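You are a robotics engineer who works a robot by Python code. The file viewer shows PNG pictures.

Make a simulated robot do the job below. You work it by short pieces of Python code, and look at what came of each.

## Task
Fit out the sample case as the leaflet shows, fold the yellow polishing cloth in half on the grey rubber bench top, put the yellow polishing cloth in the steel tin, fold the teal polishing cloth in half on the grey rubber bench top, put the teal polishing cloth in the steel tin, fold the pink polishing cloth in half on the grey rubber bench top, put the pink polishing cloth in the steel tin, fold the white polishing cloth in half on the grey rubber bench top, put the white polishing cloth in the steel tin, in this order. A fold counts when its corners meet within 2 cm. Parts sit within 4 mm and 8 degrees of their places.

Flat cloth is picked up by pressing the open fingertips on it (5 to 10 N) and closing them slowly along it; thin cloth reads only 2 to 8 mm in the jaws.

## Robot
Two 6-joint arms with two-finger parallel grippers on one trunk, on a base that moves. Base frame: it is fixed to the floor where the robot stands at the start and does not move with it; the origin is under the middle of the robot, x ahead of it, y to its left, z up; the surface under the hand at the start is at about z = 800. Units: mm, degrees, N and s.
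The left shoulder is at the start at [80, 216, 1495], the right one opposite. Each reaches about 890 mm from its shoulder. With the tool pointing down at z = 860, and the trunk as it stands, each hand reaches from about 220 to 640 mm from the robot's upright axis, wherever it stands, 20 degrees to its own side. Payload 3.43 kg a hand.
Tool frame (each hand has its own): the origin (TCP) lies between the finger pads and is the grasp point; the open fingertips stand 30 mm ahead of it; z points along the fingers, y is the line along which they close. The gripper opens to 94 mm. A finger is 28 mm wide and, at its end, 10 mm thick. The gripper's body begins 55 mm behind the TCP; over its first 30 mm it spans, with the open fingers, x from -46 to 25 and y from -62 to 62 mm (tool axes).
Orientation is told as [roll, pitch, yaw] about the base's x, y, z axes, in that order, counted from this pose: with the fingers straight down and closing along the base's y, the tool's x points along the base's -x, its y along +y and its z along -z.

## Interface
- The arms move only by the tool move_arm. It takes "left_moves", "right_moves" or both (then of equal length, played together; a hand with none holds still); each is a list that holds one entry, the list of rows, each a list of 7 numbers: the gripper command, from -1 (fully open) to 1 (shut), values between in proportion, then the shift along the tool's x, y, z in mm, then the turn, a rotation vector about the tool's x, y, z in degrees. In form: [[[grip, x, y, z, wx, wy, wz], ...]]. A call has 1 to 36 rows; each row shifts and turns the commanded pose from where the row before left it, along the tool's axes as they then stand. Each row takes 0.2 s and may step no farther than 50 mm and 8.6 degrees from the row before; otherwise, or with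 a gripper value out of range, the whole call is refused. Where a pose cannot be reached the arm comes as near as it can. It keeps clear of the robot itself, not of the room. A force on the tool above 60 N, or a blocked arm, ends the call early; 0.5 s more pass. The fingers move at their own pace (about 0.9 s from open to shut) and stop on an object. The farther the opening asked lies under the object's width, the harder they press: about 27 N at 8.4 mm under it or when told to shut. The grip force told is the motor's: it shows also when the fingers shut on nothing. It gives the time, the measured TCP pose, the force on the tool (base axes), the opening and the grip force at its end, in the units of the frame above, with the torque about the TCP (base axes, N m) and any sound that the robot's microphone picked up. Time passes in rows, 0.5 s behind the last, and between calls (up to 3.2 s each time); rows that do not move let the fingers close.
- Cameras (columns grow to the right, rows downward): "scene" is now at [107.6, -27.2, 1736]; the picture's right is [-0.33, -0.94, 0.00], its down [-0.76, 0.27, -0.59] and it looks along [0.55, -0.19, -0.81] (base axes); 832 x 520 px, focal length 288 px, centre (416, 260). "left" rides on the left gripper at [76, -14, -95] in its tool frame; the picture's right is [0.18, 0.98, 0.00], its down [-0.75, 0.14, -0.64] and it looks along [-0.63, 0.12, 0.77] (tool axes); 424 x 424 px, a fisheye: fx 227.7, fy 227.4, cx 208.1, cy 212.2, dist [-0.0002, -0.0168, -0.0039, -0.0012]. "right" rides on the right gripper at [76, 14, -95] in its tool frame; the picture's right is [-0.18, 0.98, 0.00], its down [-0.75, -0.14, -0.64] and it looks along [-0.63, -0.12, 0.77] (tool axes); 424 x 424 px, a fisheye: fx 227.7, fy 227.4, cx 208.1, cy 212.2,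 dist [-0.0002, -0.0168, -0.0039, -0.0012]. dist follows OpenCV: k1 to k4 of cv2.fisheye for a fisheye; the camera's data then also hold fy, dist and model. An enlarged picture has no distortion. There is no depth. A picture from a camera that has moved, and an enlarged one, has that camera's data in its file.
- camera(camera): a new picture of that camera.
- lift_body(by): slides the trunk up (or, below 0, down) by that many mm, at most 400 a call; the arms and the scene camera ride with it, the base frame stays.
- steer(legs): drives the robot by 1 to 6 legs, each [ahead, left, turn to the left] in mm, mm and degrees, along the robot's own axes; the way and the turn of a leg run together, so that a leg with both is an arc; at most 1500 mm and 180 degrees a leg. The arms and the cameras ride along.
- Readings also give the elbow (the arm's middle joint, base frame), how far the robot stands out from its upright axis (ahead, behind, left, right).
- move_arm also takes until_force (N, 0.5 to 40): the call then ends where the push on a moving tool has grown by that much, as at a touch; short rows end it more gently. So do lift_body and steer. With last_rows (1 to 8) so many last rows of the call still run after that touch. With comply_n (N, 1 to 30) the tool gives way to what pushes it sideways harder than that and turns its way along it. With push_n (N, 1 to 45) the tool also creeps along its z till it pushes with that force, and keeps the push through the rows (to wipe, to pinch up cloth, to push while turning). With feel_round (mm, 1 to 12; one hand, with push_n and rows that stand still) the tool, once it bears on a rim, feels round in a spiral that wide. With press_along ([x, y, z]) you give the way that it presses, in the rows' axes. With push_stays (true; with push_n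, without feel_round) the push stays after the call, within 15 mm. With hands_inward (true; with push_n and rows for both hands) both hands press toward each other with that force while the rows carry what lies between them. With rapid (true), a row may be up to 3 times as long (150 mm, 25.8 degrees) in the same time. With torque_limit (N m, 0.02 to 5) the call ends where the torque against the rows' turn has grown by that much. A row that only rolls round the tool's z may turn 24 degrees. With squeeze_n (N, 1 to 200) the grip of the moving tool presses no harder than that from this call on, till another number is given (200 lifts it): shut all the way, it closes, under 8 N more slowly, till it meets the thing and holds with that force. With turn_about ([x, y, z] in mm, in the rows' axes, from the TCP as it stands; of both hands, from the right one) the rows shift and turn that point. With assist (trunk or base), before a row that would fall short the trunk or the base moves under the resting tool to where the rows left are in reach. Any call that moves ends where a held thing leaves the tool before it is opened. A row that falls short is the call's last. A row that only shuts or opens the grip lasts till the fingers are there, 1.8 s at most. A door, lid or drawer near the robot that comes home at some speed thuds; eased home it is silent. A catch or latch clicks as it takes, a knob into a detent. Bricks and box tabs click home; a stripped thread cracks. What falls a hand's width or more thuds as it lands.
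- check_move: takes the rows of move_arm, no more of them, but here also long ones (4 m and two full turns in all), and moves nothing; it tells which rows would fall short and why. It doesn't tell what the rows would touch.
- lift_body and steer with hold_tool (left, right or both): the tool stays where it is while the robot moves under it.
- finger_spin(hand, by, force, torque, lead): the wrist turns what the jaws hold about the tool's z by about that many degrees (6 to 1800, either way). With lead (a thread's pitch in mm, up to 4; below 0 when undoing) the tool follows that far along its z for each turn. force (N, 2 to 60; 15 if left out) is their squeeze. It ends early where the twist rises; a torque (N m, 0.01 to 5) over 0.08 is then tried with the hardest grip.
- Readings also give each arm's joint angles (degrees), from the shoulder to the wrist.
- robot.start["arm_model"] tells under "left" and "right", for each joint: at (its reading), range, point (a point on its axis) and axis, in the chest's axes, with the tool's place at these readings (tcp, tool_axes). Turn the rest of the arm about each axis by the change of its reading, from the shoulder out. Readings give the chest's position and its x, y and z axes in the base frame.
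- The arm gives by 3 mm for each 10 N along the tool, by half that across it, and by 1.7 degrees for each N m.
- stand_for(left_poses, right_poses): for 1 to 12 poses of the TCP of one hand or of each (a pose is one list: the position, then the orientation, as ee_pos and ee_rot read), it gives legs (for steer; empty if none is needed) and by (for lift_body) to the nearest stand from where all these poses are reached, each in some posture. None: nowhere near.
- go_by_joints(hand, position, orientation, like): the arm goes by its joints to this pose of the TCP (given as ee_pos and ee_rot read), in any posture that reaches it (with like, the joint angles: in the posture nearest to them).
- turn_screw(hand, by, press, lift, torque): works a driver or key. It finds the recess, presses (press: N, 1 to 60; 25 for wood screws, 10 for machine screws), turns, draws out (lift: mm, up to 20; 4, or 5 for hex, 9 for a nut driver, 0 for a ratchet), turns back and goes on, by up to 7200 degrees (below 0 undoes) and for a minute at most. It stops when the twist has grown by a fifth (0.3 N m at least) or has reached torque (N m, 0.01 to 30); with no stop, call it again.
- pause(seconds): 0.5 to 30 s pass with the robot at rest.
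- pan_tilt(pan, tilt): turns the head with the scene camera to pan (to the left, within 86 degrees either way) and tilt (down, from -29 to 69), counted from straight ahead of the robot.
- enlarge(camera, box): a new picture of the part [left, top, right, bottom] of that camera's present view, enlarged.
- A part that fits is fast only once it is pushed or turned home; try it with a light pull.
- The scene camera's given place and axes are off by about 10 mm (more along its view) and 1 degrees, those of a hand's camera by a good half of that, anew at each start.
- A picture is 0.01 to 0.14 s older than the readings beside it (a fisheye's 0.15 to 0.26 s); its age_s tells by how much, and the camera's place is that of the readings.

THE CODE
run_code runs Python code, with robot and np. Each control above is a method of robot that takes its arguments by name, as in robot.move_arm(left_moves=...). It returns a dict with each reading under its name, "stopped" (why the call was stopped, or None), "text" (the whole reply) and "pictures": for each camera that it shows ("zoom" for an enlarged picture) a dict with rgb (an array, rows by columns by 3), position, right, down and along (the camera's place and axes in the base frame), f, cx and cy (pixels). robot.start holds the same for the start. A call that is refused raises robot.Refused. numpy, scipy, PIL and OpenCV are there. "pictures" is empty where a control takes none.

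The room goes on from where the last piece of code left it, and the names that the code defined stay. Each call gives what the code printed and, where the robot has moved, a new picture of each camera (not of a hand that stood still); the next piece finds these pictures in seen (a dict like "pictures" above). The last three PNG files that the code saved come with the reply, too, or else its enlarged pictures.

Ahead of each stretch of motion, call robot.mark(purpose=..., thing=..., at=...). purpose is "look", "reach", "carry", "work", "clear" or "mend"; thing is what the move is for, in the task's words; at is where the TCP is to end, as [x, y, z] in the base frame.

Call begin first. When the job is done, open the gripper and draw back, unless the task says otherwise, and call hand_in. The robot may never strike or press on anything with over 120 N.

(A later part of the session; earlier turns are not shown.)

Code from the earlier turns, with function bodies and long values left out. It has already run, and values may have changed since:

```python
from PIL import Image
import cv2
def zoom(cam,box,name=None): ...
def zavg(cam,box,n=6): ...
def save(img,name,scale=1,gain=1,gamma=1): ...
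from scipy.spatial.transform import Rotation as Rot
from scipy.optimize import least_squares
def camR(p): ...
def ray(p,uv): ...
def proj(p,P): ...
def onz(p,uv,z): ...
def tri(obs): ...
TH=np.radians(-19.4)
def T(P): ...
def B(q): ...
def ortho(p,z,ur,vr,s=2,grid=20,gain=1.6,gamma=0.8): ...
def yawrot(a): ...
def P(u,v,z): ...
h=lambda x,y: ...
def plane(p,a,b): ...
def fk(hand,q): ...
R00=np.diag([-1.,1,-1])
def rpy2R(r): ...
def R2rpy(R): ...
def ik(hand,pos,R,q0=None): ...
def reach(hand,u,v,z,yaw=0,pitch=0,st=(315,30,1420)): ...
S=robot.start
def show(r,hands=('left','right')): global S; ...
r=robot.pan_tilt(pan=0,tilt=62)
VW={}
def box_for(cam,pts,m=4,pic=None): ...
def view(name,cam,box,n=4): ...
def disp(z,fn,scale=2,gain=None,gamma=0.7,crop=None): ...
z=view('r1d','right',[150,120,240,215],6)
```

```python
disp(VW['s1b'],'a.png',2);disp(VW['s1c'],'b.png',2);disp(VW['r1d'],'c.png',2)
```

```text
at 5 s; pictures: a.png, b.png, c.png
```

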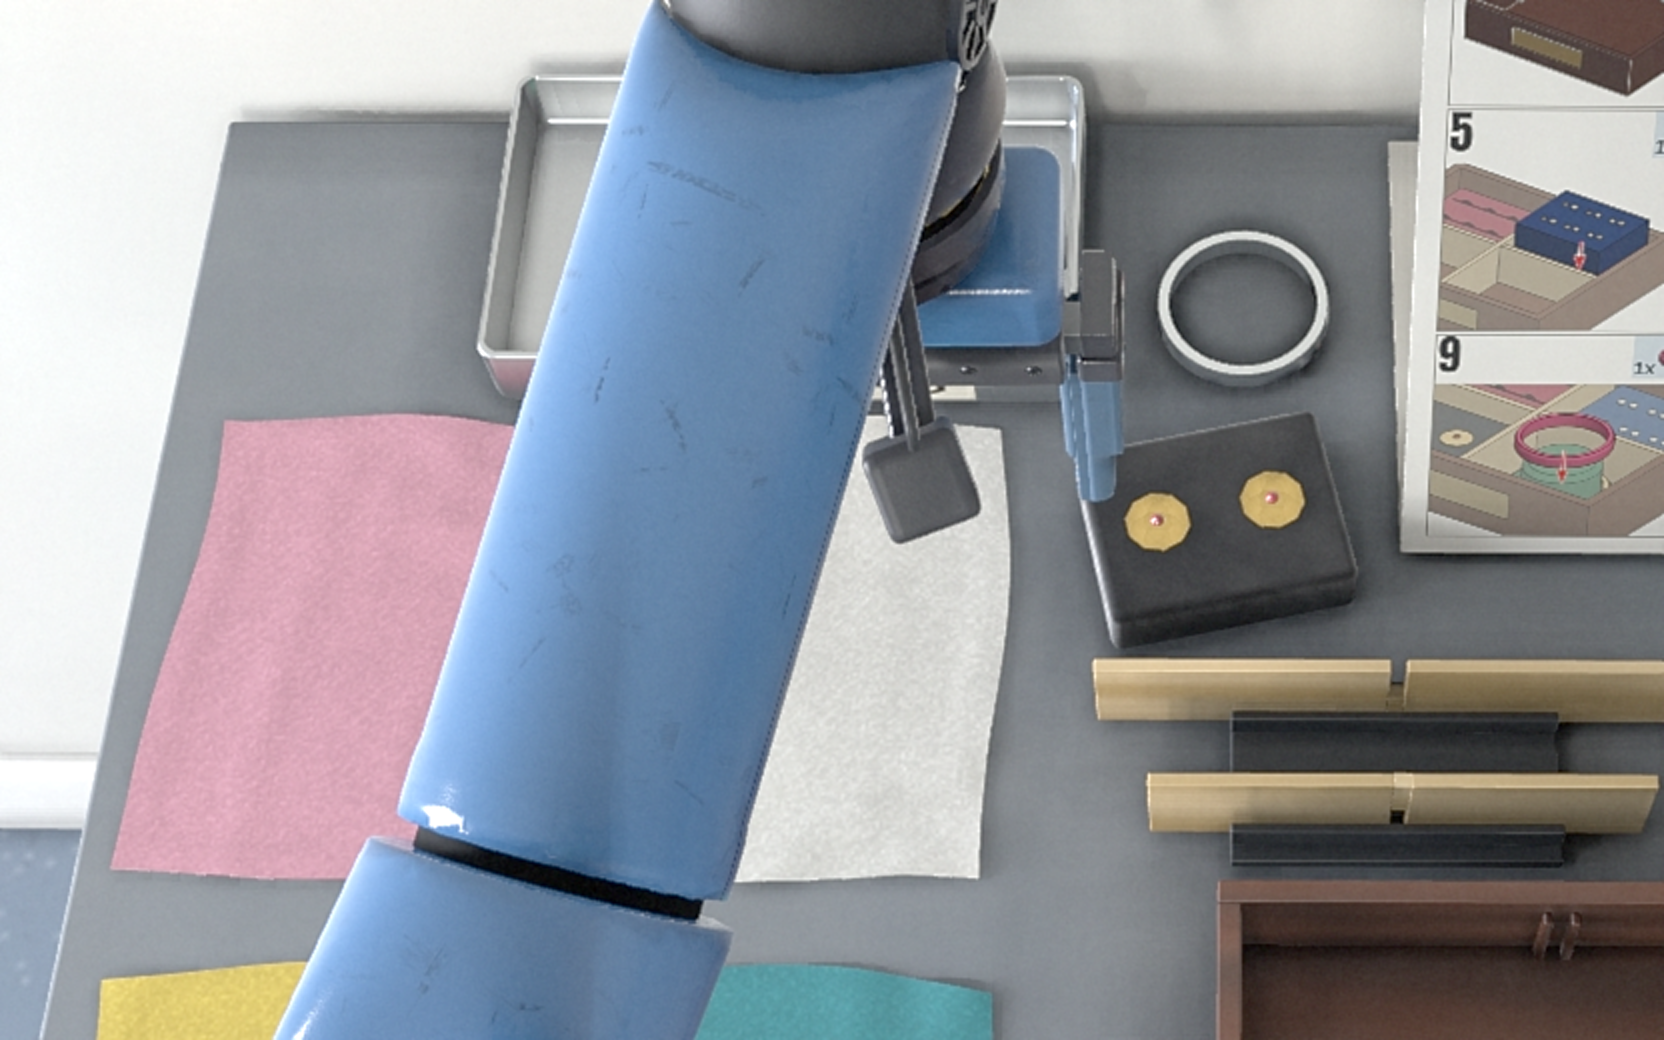

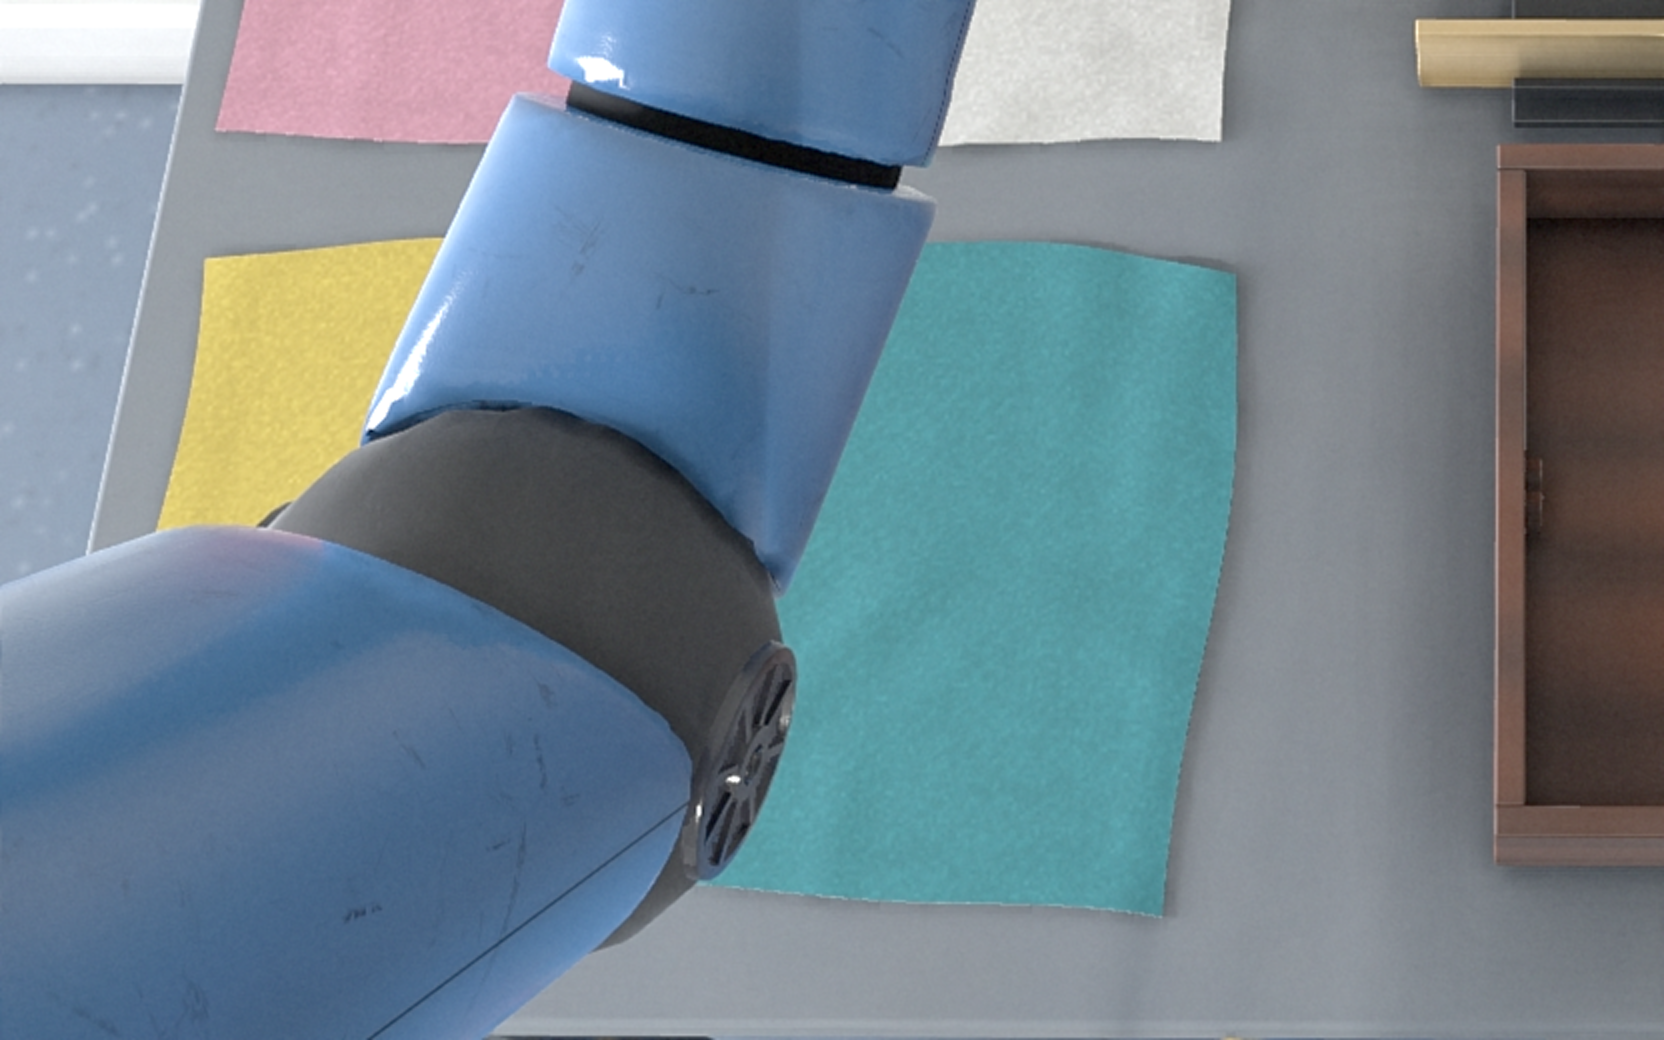

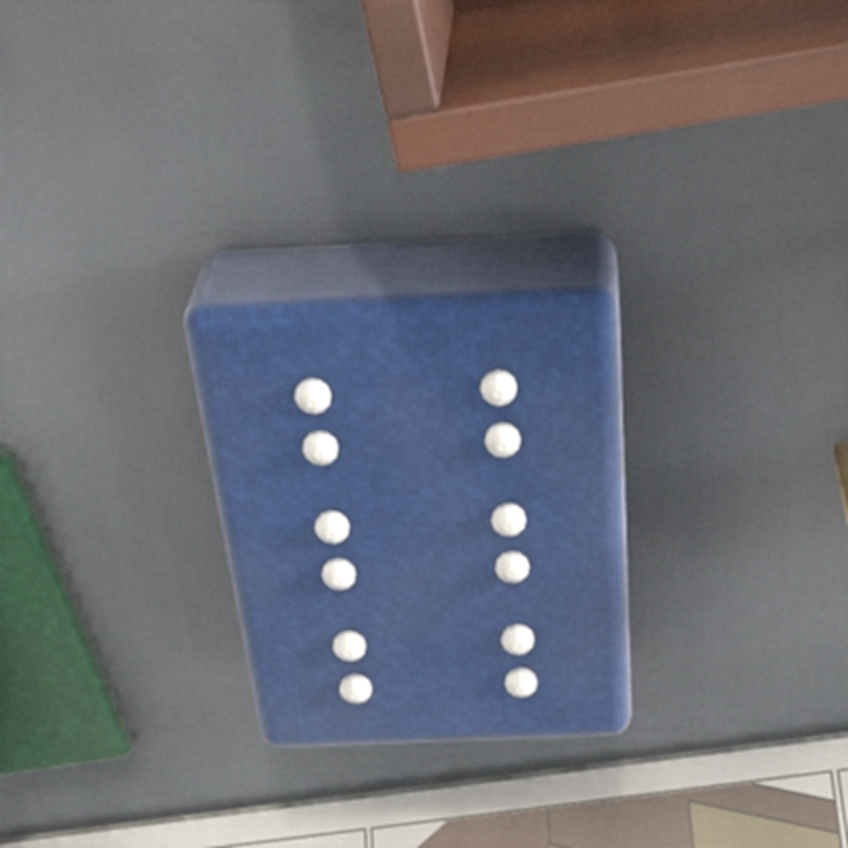

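```python
OBS=[]
def add(vn,s,**k):
    global OBS
    for n,(x,y) in k.items():
        OBS=[o for o in OBS if not(o[0]==vn and o[1]==n)]
        OBS.append((vn,n,np.array([x/s,y/s])))
add('s1',2,cBL=(444,329),cBR=(1168,333),cFL=(441,954),cFR=(1241,957),iBL=(469,351),iBR=(1148,354),iFL=(467,926),iFR=(1214,930),dLl=(314,96),dLr=(956,99),dSl=(370,216),dSr=(906,219),pL1=(1121,222),pL2=(1121,196),pR1=(1215,233),pR2=(1215,206),wFR=(194,325),tBR=(208,444),fBR=(1119,399))
add('r1',3,cFR=(22,258),iFR=(54,297),iFL=(874,36),tBL=(1056,682),wFL=(1005,758),pkFR=(1094,739),pkBL=(1054,1011))
add('r1b',3,cBL=(976,567),cBR=(165,702),iBL=(962,541),iBR=(183,671),dSl=(1009,689),dSr=(430,779),dLl=(1017,806),dLr=(378,895),tBR=(1187,392),wFR=(1137,546),wBR=(941,979),gL=(866,939),fBR=(191,627))
add('r1d',2,pL1=(499,387),pL2=(502,440),pL6=(521,683),pR1=(313,396),pR2=(320,448),pR6=(355,689))
add('l1',3,cBR=(172,490),iBR=(181,451),dSr=(601,767),dLr=(603,906),pR1=(298,696),pR2=(318,734),pR6=(403,901),pL1=(415,737),pL2=(430,772),pL6=(499,929))
add('l1b',3,cBL=(311,140),iBL=(274,81),dSl=(423,387),dLl=(490,584),gL=(420,752),gR=(291,753),tBR=(691,121),tBL=(1158,294),wFR=(678,331),wFL=(1115,436),wBR=(581,871),pkFR=(1233,458),pkBL=(1232,985))
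add('s1b',2,gL=(1157,520),gR=(1271,498),wBR=(1001,429),pkBL=(224,421))
CAL={c:np.zeros(6) for c in ('scene','left','right')}
PV={}   # per-pose small errors
def posekey(p): return (p['cam'],)+tuple(np.round(p['position'],0))
def corr(p,cal=None,pv=None):
    c=(CAL[p['cam']] if cal is None else cal)
    R=camR(p); u,_,vt=np.linalg.svd(R); R=u@vt
    q=dict(p); pos=np.array(p['position'])+R@c[:3]; R2=R@Rot.from_rotvec(np.radians(c[3:])).as_matrix()
    if pv is not None: pos=pos+pv[:3]; R2=Rot.from_rotvec(np.radians(pv[3:])).as_matrix()@R2
    q['position']=pos;q['right'],q['down'],q['along']=R2.T; return q
PTS={}
EXTRA=[]  # functions (pts,cal)->residuals
def ba(verbose=True,sp=0.4,sr=0.04):
    global PTS,PV
    names=sorted({o[1] for o in OBS if len({posekey(VW[q[0]]) for q in OBS if q[1]==o[1]})>1})
    obs=[o for o in OBS if o[1] in names]
    keys=sorted({posekey(VW[o[0]]) for o in obs})
    X0=[tri([(corr(VW[o[0]]),o[2]) for o in obs if o[1]==n])[0] for n in names]
    cams=['scene','left','right']
    x0=np.r_[np.concatenate([CAL[c] for c in cams]),np.zeros(6*len(keys)),np.concatenate(X0)]
    byv={}
    for o in obs: byv.setdefault(o[0],[]).append(o)
    nk=18+6*len(keys)
    def f(x,det=False):
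        cal={c:x[6*i:6*i+6] for i,c in enumerate(cams)}; pv={k:x[18+6*i:24+6*i] for i,k in enumerate(keys)}
        X=x[nk:].reshape(-1,3); pts=dict(zip(names,X)); res=[];dd=[]
        for vn,os_ in byv.items():
            p=VW[vn]; q=corr(p,cal[p['cam']],pv[posekey(p)])
            e=proj(q,np.array([pts[o[1]] for o in os_]))-np.array([o[2] for o in os_])
            res.append(e.ravel()/0.6); dd+=[(vn,o[1],ee) for o,ee in zip(os_,e)]
        for c in cams:
            s=1 if c=='scene' else 0.55
            res.append(cal[c]/(s*np.array([6,6,10,0.7,0.7,0.7])))
        for k in keys: res.append(pv[k]/np.array([sp]*3+[sr]*3))
        for g in EXTRA: res.append(np.atleast_1d(g(pts,cal)))
        return dd if det else np.concatenate(res)
    s=least_squares(f,x0,loss='soft_l1',f_scale=2)
    x=s.x; cov=np.linalg.inv(s.jac.T@s.jac); sd=np.sqrt(np.diag(cov))
    for i,c in enumerate(cams):
        CAL[c]=x[6*i:6*i+6]; print(c,CAL[c],'+-',sd[6*i:6*i+6])
    PV={k:x[18+6*i:24+6*i] for i,k in enumerate(keys)}
    PTS=dict(zip(names,x[nk:].reshape(-1,3)))
    dd=f(x,True); print('rms px',np.sqrt(np.mean([e@e for _,_,e in dd])),[(a,b,e.round(1)) for a,b,e in dd if np.linalg.norm(e)>1.5])
    if verbose:
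        for i,n in enumerate(names): print(n,T(PTS[n]),sd[nk+3*i:nk+3*i+3].round(1))
def level(*ns,s=0.3):
    def g(pts,cal):
        z=np.array([pts[n][2] for n in ns if n in pts]); return (z-z.mean())/s
    return g
EXTRA=[level('cBL','cBR','cFL','cFR','iBL','iBR','iFL','iFR'),level('dLl','dLr'),level('dSl','dSr'),level('pL1','pL2','pL6','pR1','pR2','pR6'),level('wFR','wFL','wBR','tBR','tBL','pkFR','pkBL',s=1.0)]
ba()
```

```text
scene [-1.36 -4.13 -5.25 -0.92  0.54  0.51] +- [3.68 3.87 7.86 0.23 0.23 0.26]
left [-0.81 -3.58 -0.37  0.22  0.13 -0.03] +- [2.67 2.69 4.03 0.23 0.21 0.24]
right [ 1.12  1.64  0.53 -0.04 -0.57 -0.51] +- [2.83 2.6  3.79 0.18 0.21 0.23]
rms px 0.40599001558660164 []
cBL [732.44  21.61 849.64] [3.4 2.5 5.3]
cBR [ 729.96 -215.41  849.65] [3.2 3.6 5.4]
cFR [ 533.46 -212.99  849.62] [3.6 3.1 5.4]
dLl [818.92  66.07 845.32] [4.1 2.7 5.4]
dLr [ 817.01 -154.06  845.38] [3.6 3.4 5.4]
dSl [773.85  46.47 846.62] [3.7 2.6 5.4]
dSr [ 772.25 -133.13  846.53] [3.4 3.1 5.4]
fBR [ 721.12 -206.95  809.22] [3.5 3.8 7.6]
gL [885.03  44.05 827.39] [4.6 2.8 5.7]
gR [893.1    0.92 829.24] [4.6 3.  6.1]
iBL [724.5   14.29 849.83] [3.4 2.5 5.3]
iBR [ 722.16 -207.68  849.55] [3.2 3.5 5.4]
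iFL [543.77  16.28 849.54] [3.2 2.7 5.3]
iFR [ 541.39 -206.    849.56] [3.5 3.1 5.4]
pL1 [ 778.48 -210.6   826.25] [3.4 3.7 5.6]
pL2 [ 788.45 -211.98  826.28] [3.5 3.7 5.6]
pL6 [ 840.43 -218.46  826.35] [3.8 4.  5.6]
pR1 [ 774.44 -242.59  826.36] [3.4 4.  5.6]
pR2 [ 784.47 -243.93  826.3 ] [3.4 4.  5.6]
pR6 [ 836.45 -250.54  826.32] [3.7 4.3 5.6]
pkBL [946.3  412.88 798.78] [6.8 5.1 6. ]
pkFR [751.92 285.44 798.32] [4.4 4.3 6. ]
tBL [719.14 240.36 799.98] [4. 4. 6.]
tBR [710.02 102.54 798.97] [3.5 2.8 5.9]
wBR [941.19 106.34 798.71] [5.4 3.  6. ]
wFL [753.51 246.17 798.53] [4.3 3.9 6. ]
wFR [753.64 108.52 798.24] [3.8 2.8 5.9]
at 5 s; pictures: none, as the robot has not moved
```

```python
TH=np.radians(-20.0)
U=np.array([np.cos(TH),np.sin(TH),0]);V=np.array([-np.sin(TH),np.cos(TH),0])
RT=Rot.from_euler('z',TH).as_matrix()
for n in ('cBL','cBR','cFR','iBL','iBR','iFL','iFR','dLl','dLr','dSl','dSr'): print(n,T(PTS[n]))
def C(vn):
    p=VW[vn]; return corr(p,None,PV.get(posekey(p)))
def onu(p,uv,u):
    d=ray(p,uv);o=p['position']; return o+d*(u-o@U)/(d@U)
uL=T(PTS['dLl'])[0];uS=T(PTS['dSl'])[0]
print('bottoms',T(onu(C('r1b'),(930/3,633/3),uS-5)),T(onu(C('r1b'),(945/3,745/3),uL-5)),T(onu(C('s1'),(889/2,278/2),uS-5)))
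print('thick',T(onz(C('l1b'),(424/3,366/3),846.5)),T(onz(C('l1b'),(492/3,561/3),845.4)))
from scipy.spatial.transform import Slerp
def ORI(yaw=0,pitch=0,roll=0):
    # yaw about vertical (table frame), then lean: pitch<0 points the fingers forward (tool -x), roll about tool x
    return RT@Rot.from_euler('z',yaw,degrees=True).as_matrix()@Rot.from_euler('y',pitch,degrees=True).as_matrix()@Rot.from_euler('x',roll,degrees=True).as_matrix()@R00
G=lambda w: float(np.clip(1-2*w/94,-1,1))
GR={'left':-1.,'right':-1.}
def cur(hand): return np.array(S[hand+'_ee_pos'],float),rpy2R(S[hand+'_ee_rot'])
def dense(hand,wps,rad=25,start=None):
    p0,R0=start or cur(hand)
    Ps=[p0];Rs=[R0];Gs=[GR[hand]]
    for w in wps:
        Ps.append(B(w[0])); Rs.append(Rs[-1] if len(w)<2 or w[1] is None else w[1]); Gs.append(Gs[-1] if len(w)<3 or w[2] is None else w[2])
    Ps=np.array(Ps);n=len(Ps); t=np.linspace(0,n-1,200*(n-1)+1)
    pos=np.stack([np.interp(t,range(n),Ps[:,k]) for k in range(3)],1)
    for i in range(1,n-1):
        la=np.linalg.norm(Ps[i]-Ps[i-1]);lb=np.linalg.norm(Ps[i+1]-Ps[i])
        if min(la,lb)<1e-3 or rad<=0: continue
        a=min(rad/la,0.5);b=min(rad/lb,0.5); m=(t>=i-a)&(t<=i+b)
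        s=np.where(t[m]<i,0.5*(t[m]-i+a)/a,0.5+0.5*(t[m]-i)/b)[:,None]
        A=Ps[i]+(Ps[i-1]-Ps[i])*a;Bb=Ps[i]+(Ps[i+1]-Ps[i])*b
        pos[m]=(1-s)**2*A+2*s*(1-s)*Ps[i]+s*s*Bb
    rs=Slerp(range(n),Rot.from_matrix(np.array(Rs)))(t); g=np.interp(t,range(n),Gs)
    return pos,rs,g
def plan(hand,wps,v=38,w=8,rad=25,n=None,start=None,ease=True):
    pos,rs,g=dense(hand,wps,rad,start)
    e=np.maximum.reduce([np.linalg.norm(np.diff(pos,axis=0),axis=1)/v,np.degrees((rs[:-1].inv()*rs[1:]).magnitude())/w,np.abs(np.diff(g))/0.45])+1e-7
    s=np.r_[0,np.cumsum(e)]; L=s[-1]
    N=max(1,int(np.ceil(L+(1.0 if ease and L>1 else 0))))
    if n: N=max(N,n)
    wt=np.ones(N)
    if ease and N>2: wt[0]=0.6;wt[-1]=0.4
    ss=np.r_[0,np.cumsum(wt)]/wt.sum()*L
    idx=np.interp(ss,s,np.arange(len(s)))
    pp=np.stack([np.interp(idx,np.arange(len(s)),pos[:,k]) for k in range(3)],1)
    rr=Slerp(np.arange(len(s)),rs)(np.clip(idx,0,len(s)-1)); gg=np.interp(idx,np.arange(len(s)),g)
    rows=[]
    for i in range(N):
        rows.append([float(gg[i+1])]+list(map(float,rr[i].inv().apply(pp[i+1]-pp[i])))+list(map(float,(rr[i].inv()*rr[i+1]).as_rotvec(degrees=True))))
    return rows
def run(rows,**kw):
    r=robot.move_arm(**{h+'_moves':[x] for h,x in rows.items()},**kw)
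    for h,x in rows.items(): GR[h]=x[-1][0]
    show(r,tuple(rows)); 
    if r['stopped'] or 'short' in r['text'] or 'sound' in r['text']: print(r['text'])
    return r
def go(hand,wps,v=38,w=8,rad=25,hold=0,start=None,**kw):
    rows=plan(hand,wps,v,w,rad,start=start); rows+=[[rows[-1][0],0,0,0,0,0,0]]*hold
    return run({hand:rows},**kw)
def go2(lw,rw,v=38,w=8,rad=25,hold=0,**kw):
    n=max(len(plan('left',lw,v,w,rad)),len(plan('right',rw,v,w,rad)))
    a=plan('left',lw,v,w,rad,n);b=plan('right',rw,v,w,rad,n)
    a+=[[a[-1][0],0,0,0,0,0,0]]*hold;b+=[[b[-1][0],0,0,0,0,0,0]]*hold
    return run({'left':a,'right':b},**kw)
def chk(hand,wps,**k):
    print(robot.check_move(**{hand+'_moves':[plan(hand,wps,**k)]})['text'])
dL=(T(PTS['dLl'])+T(PTS['dLr']))/2+[-2.5,0,0]; print(dL)
wp=[([dL[0],dL[1],905],ORI(90),G(28))]
chk('right',wp)
robot.mark(purpose='reach',thing='long divider',at=P(dL[0],dL[1],853))
r=go('right',wp)
```

```text
cBL [732.18  29.28 849.64]
cBR [ 732.17 -207.75  849.65]
cFR [ 535.66 -207.4   849.62]
iBL [724.31  21.88 849.83]
iBR [ 724.29 -200.11  849.55]
iFL [543.57  21.97 849.54]
iFR [ 543.51 -200.32  849.56]
dLl [818.18  74.64 845.32]
dLr [ 818.58 -145.49  845.38]
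dSl [773.32  54.57 846.62]
dSr [ 773.6  -125.04  846.53]
bottoms [768.32  53.29 805.4 ] [813.18  73.29 804.49] [ 768.32 -124.94  805.31]
thick [769.13  54.21 846.5 ] [811.94  74.72 845.4 ]
[815.88 -35.42 845.35]
every row is in reach
t 8.3 stopped None
right T [815.99 -35.03 905.1 ] rot [ 0.   0.1 90.1] F [ 0.33 -2.65 -0.5 ] tq [0.14, 0.02, -0.04] w 27.1 gf 0.0 q [-18.2, 17.5, 0.0, 70.0, -0.1, -87.6, -70.9]
chest [ 297.95   28.42 1495.3 ] base [291.3, -75.5, -18.8]
right joints allow a turn about the tool's z of [240.0, -100.0]
at 8 s; pictures: scene, right
```

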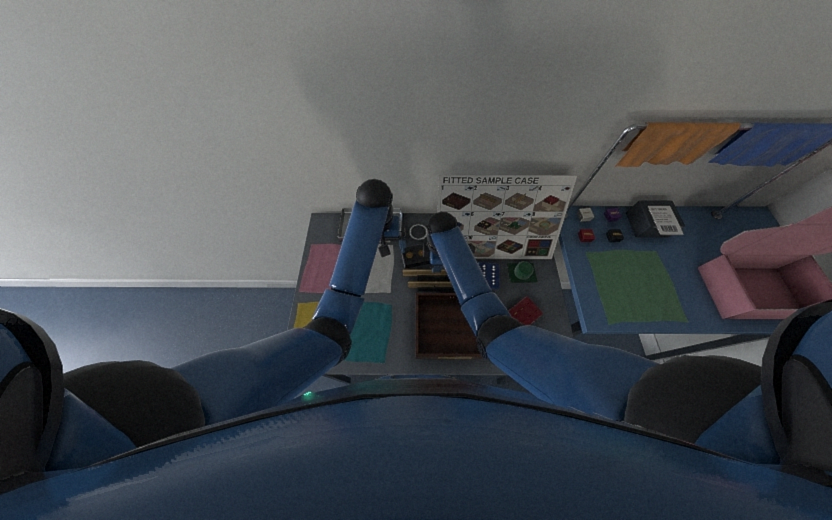

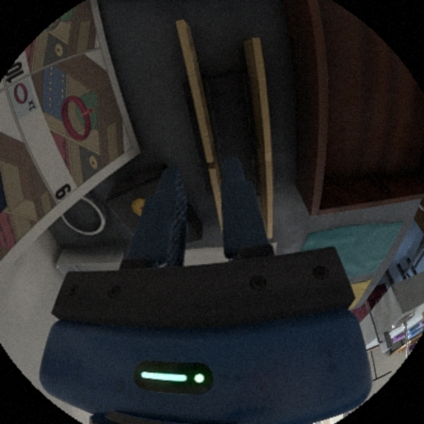

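```python
z=view('r2','right',[120,10,345,255],6); disp(z,'a.png',3); print(z['f'])
z=view('l2','left',[0,40,190,230],6); disp(z,'b.png',3); print(z['f'])
z=view('s2','scene',[440,245,580,372],6); disp(z,'c.png',2)
z=view('r2w','right',[130,0,424,280],6)
```

```text
222.7
187.7
at 8 s; pictures: a.png, b.png, c.png
```

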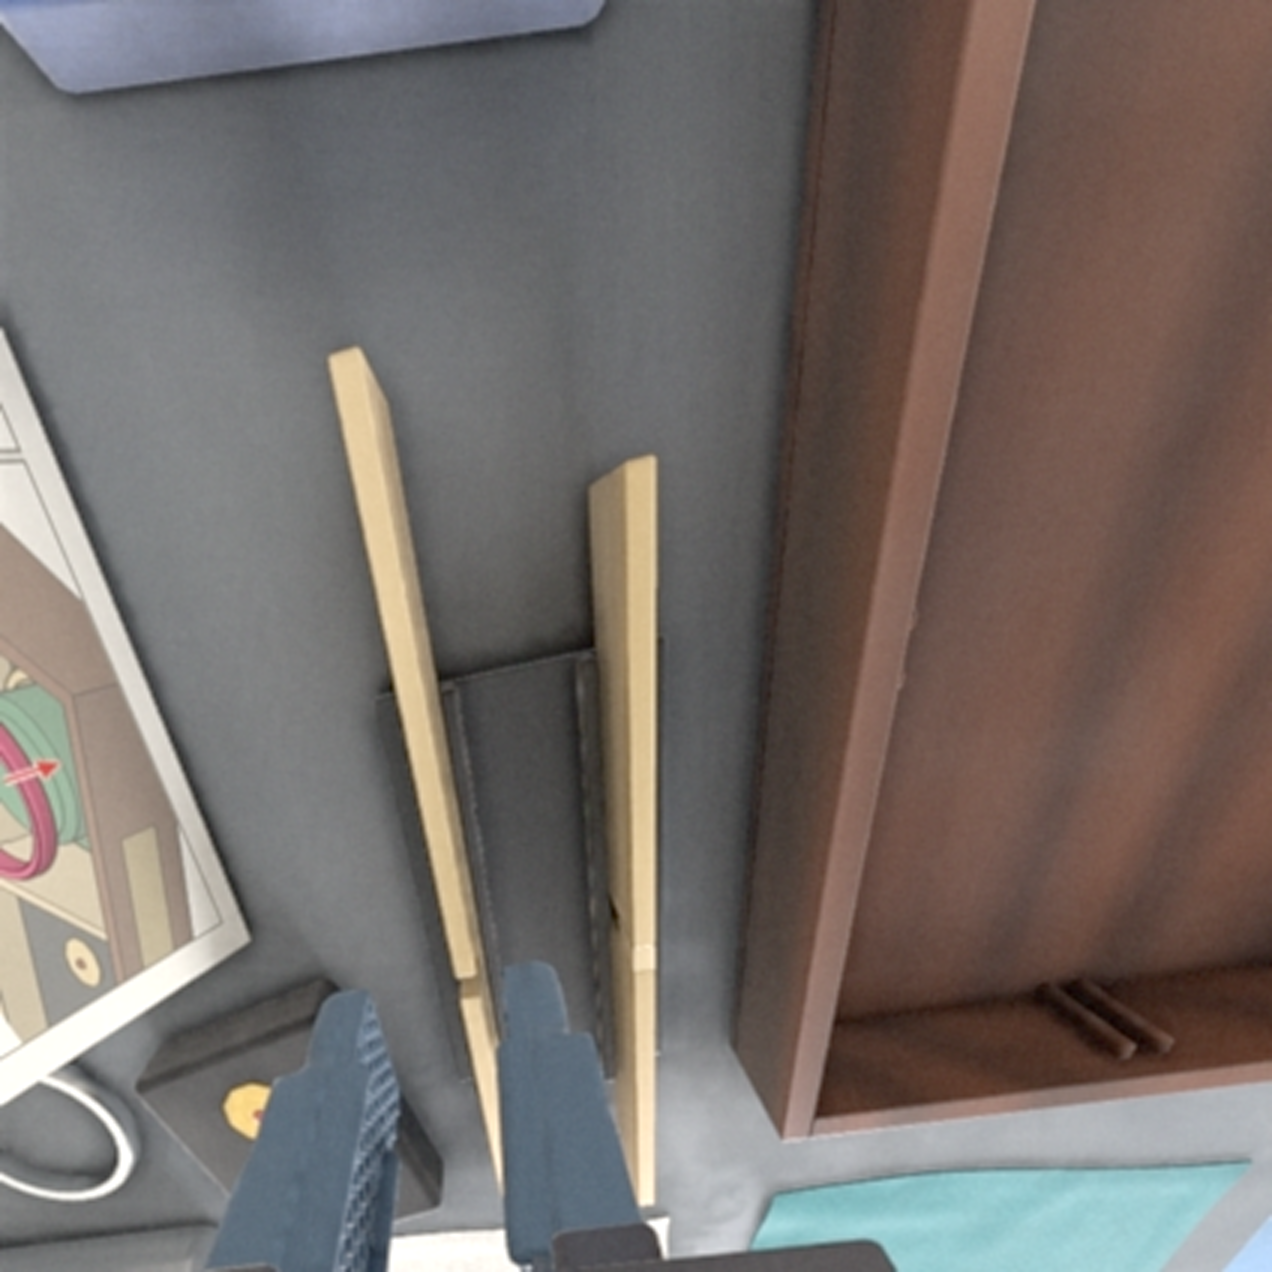

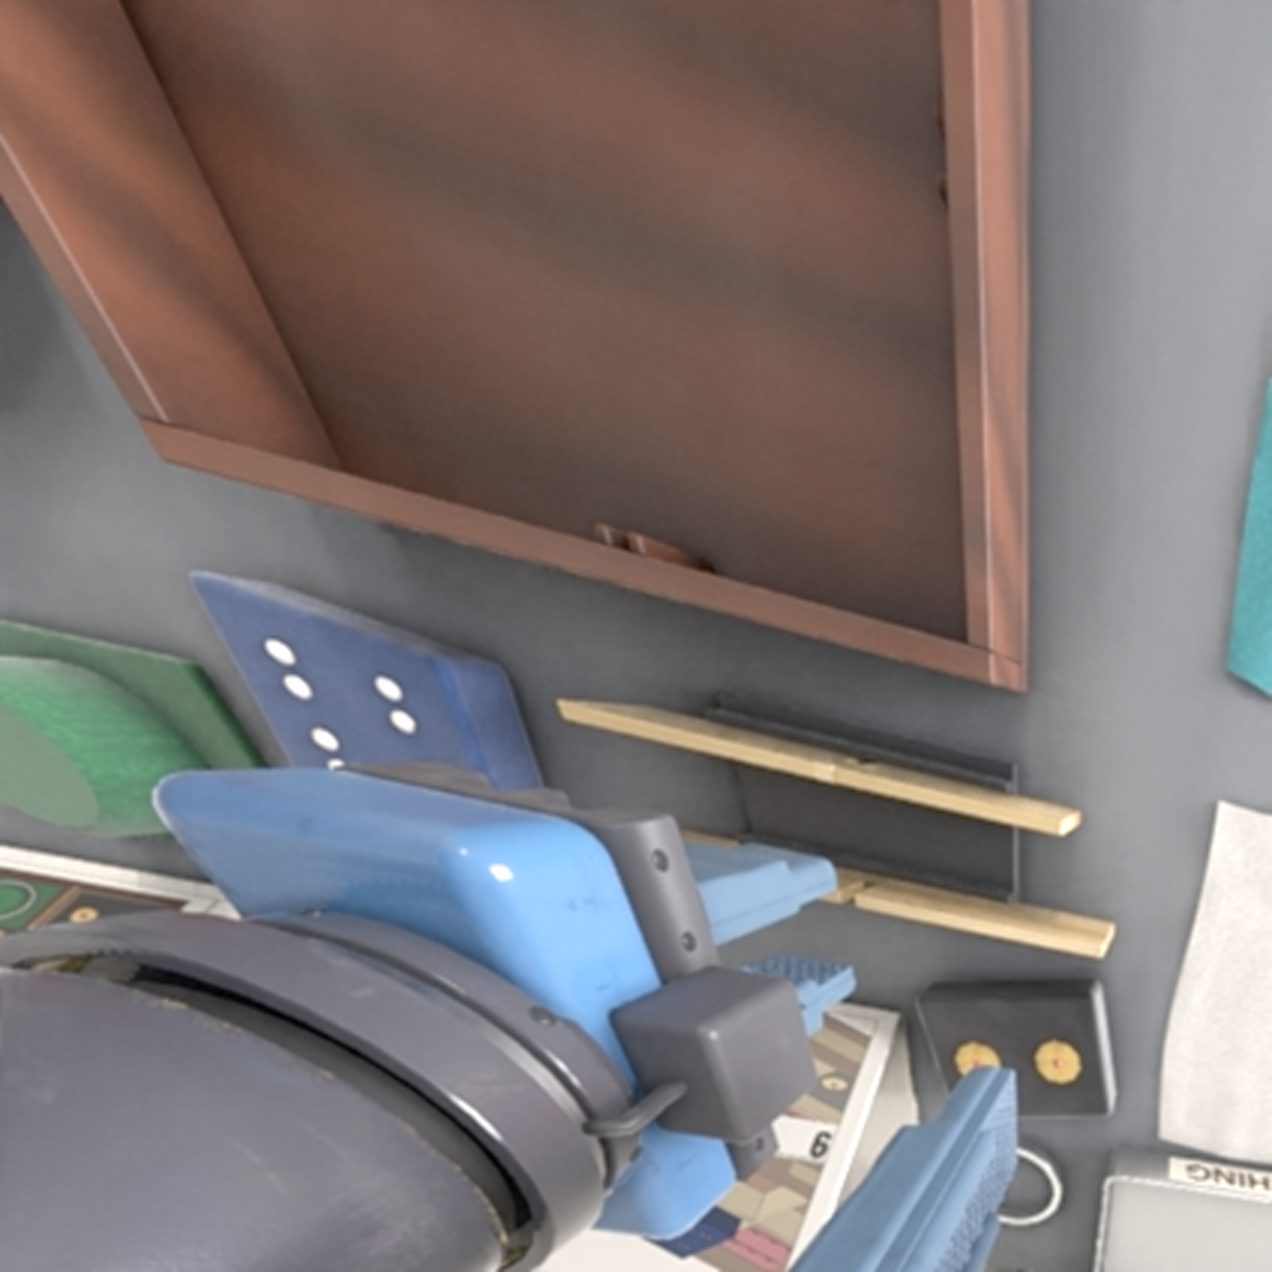

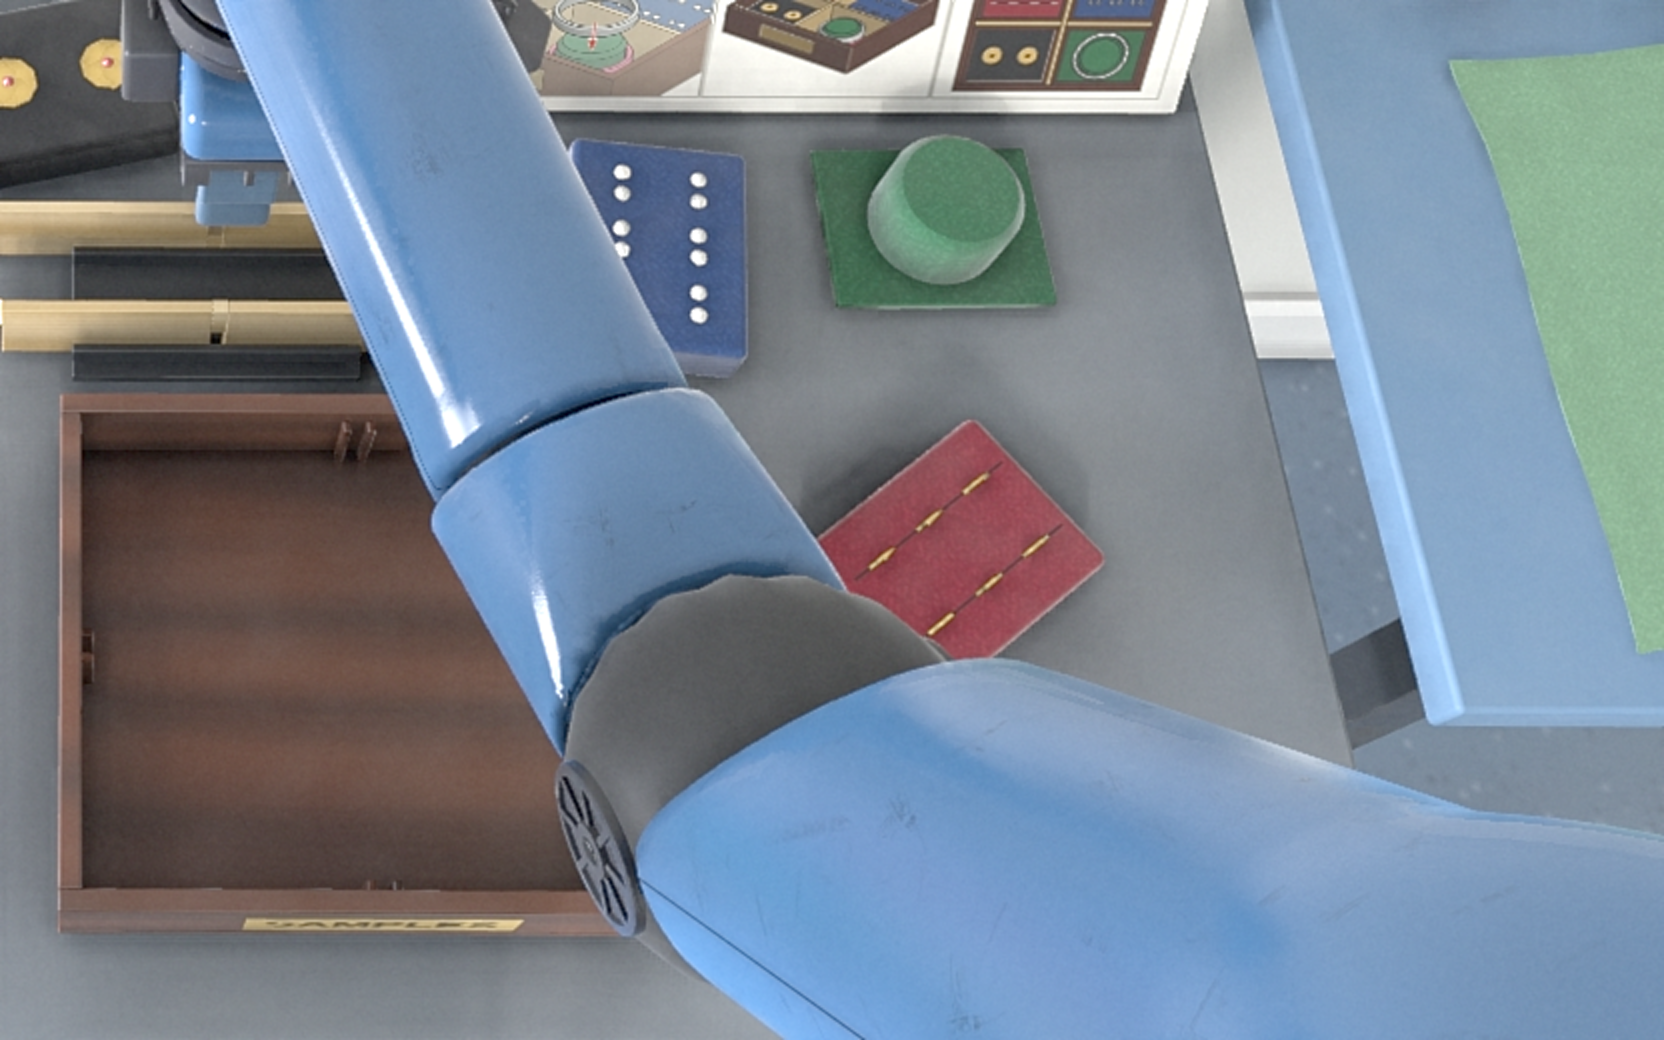

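```python
disp(VW['r2w'],'a.png',3)
z=view('r2f','right',[150,145,260,215],6); disp(z,'b.png',2); print(z['f'])
z=view('l2f','left',[105,140,310,240],6); disp(z,'c.png',3); print(z['f'])
```

```text
833.4
421.5
at 8 s; pictures: a.png, b.png, c.png
```

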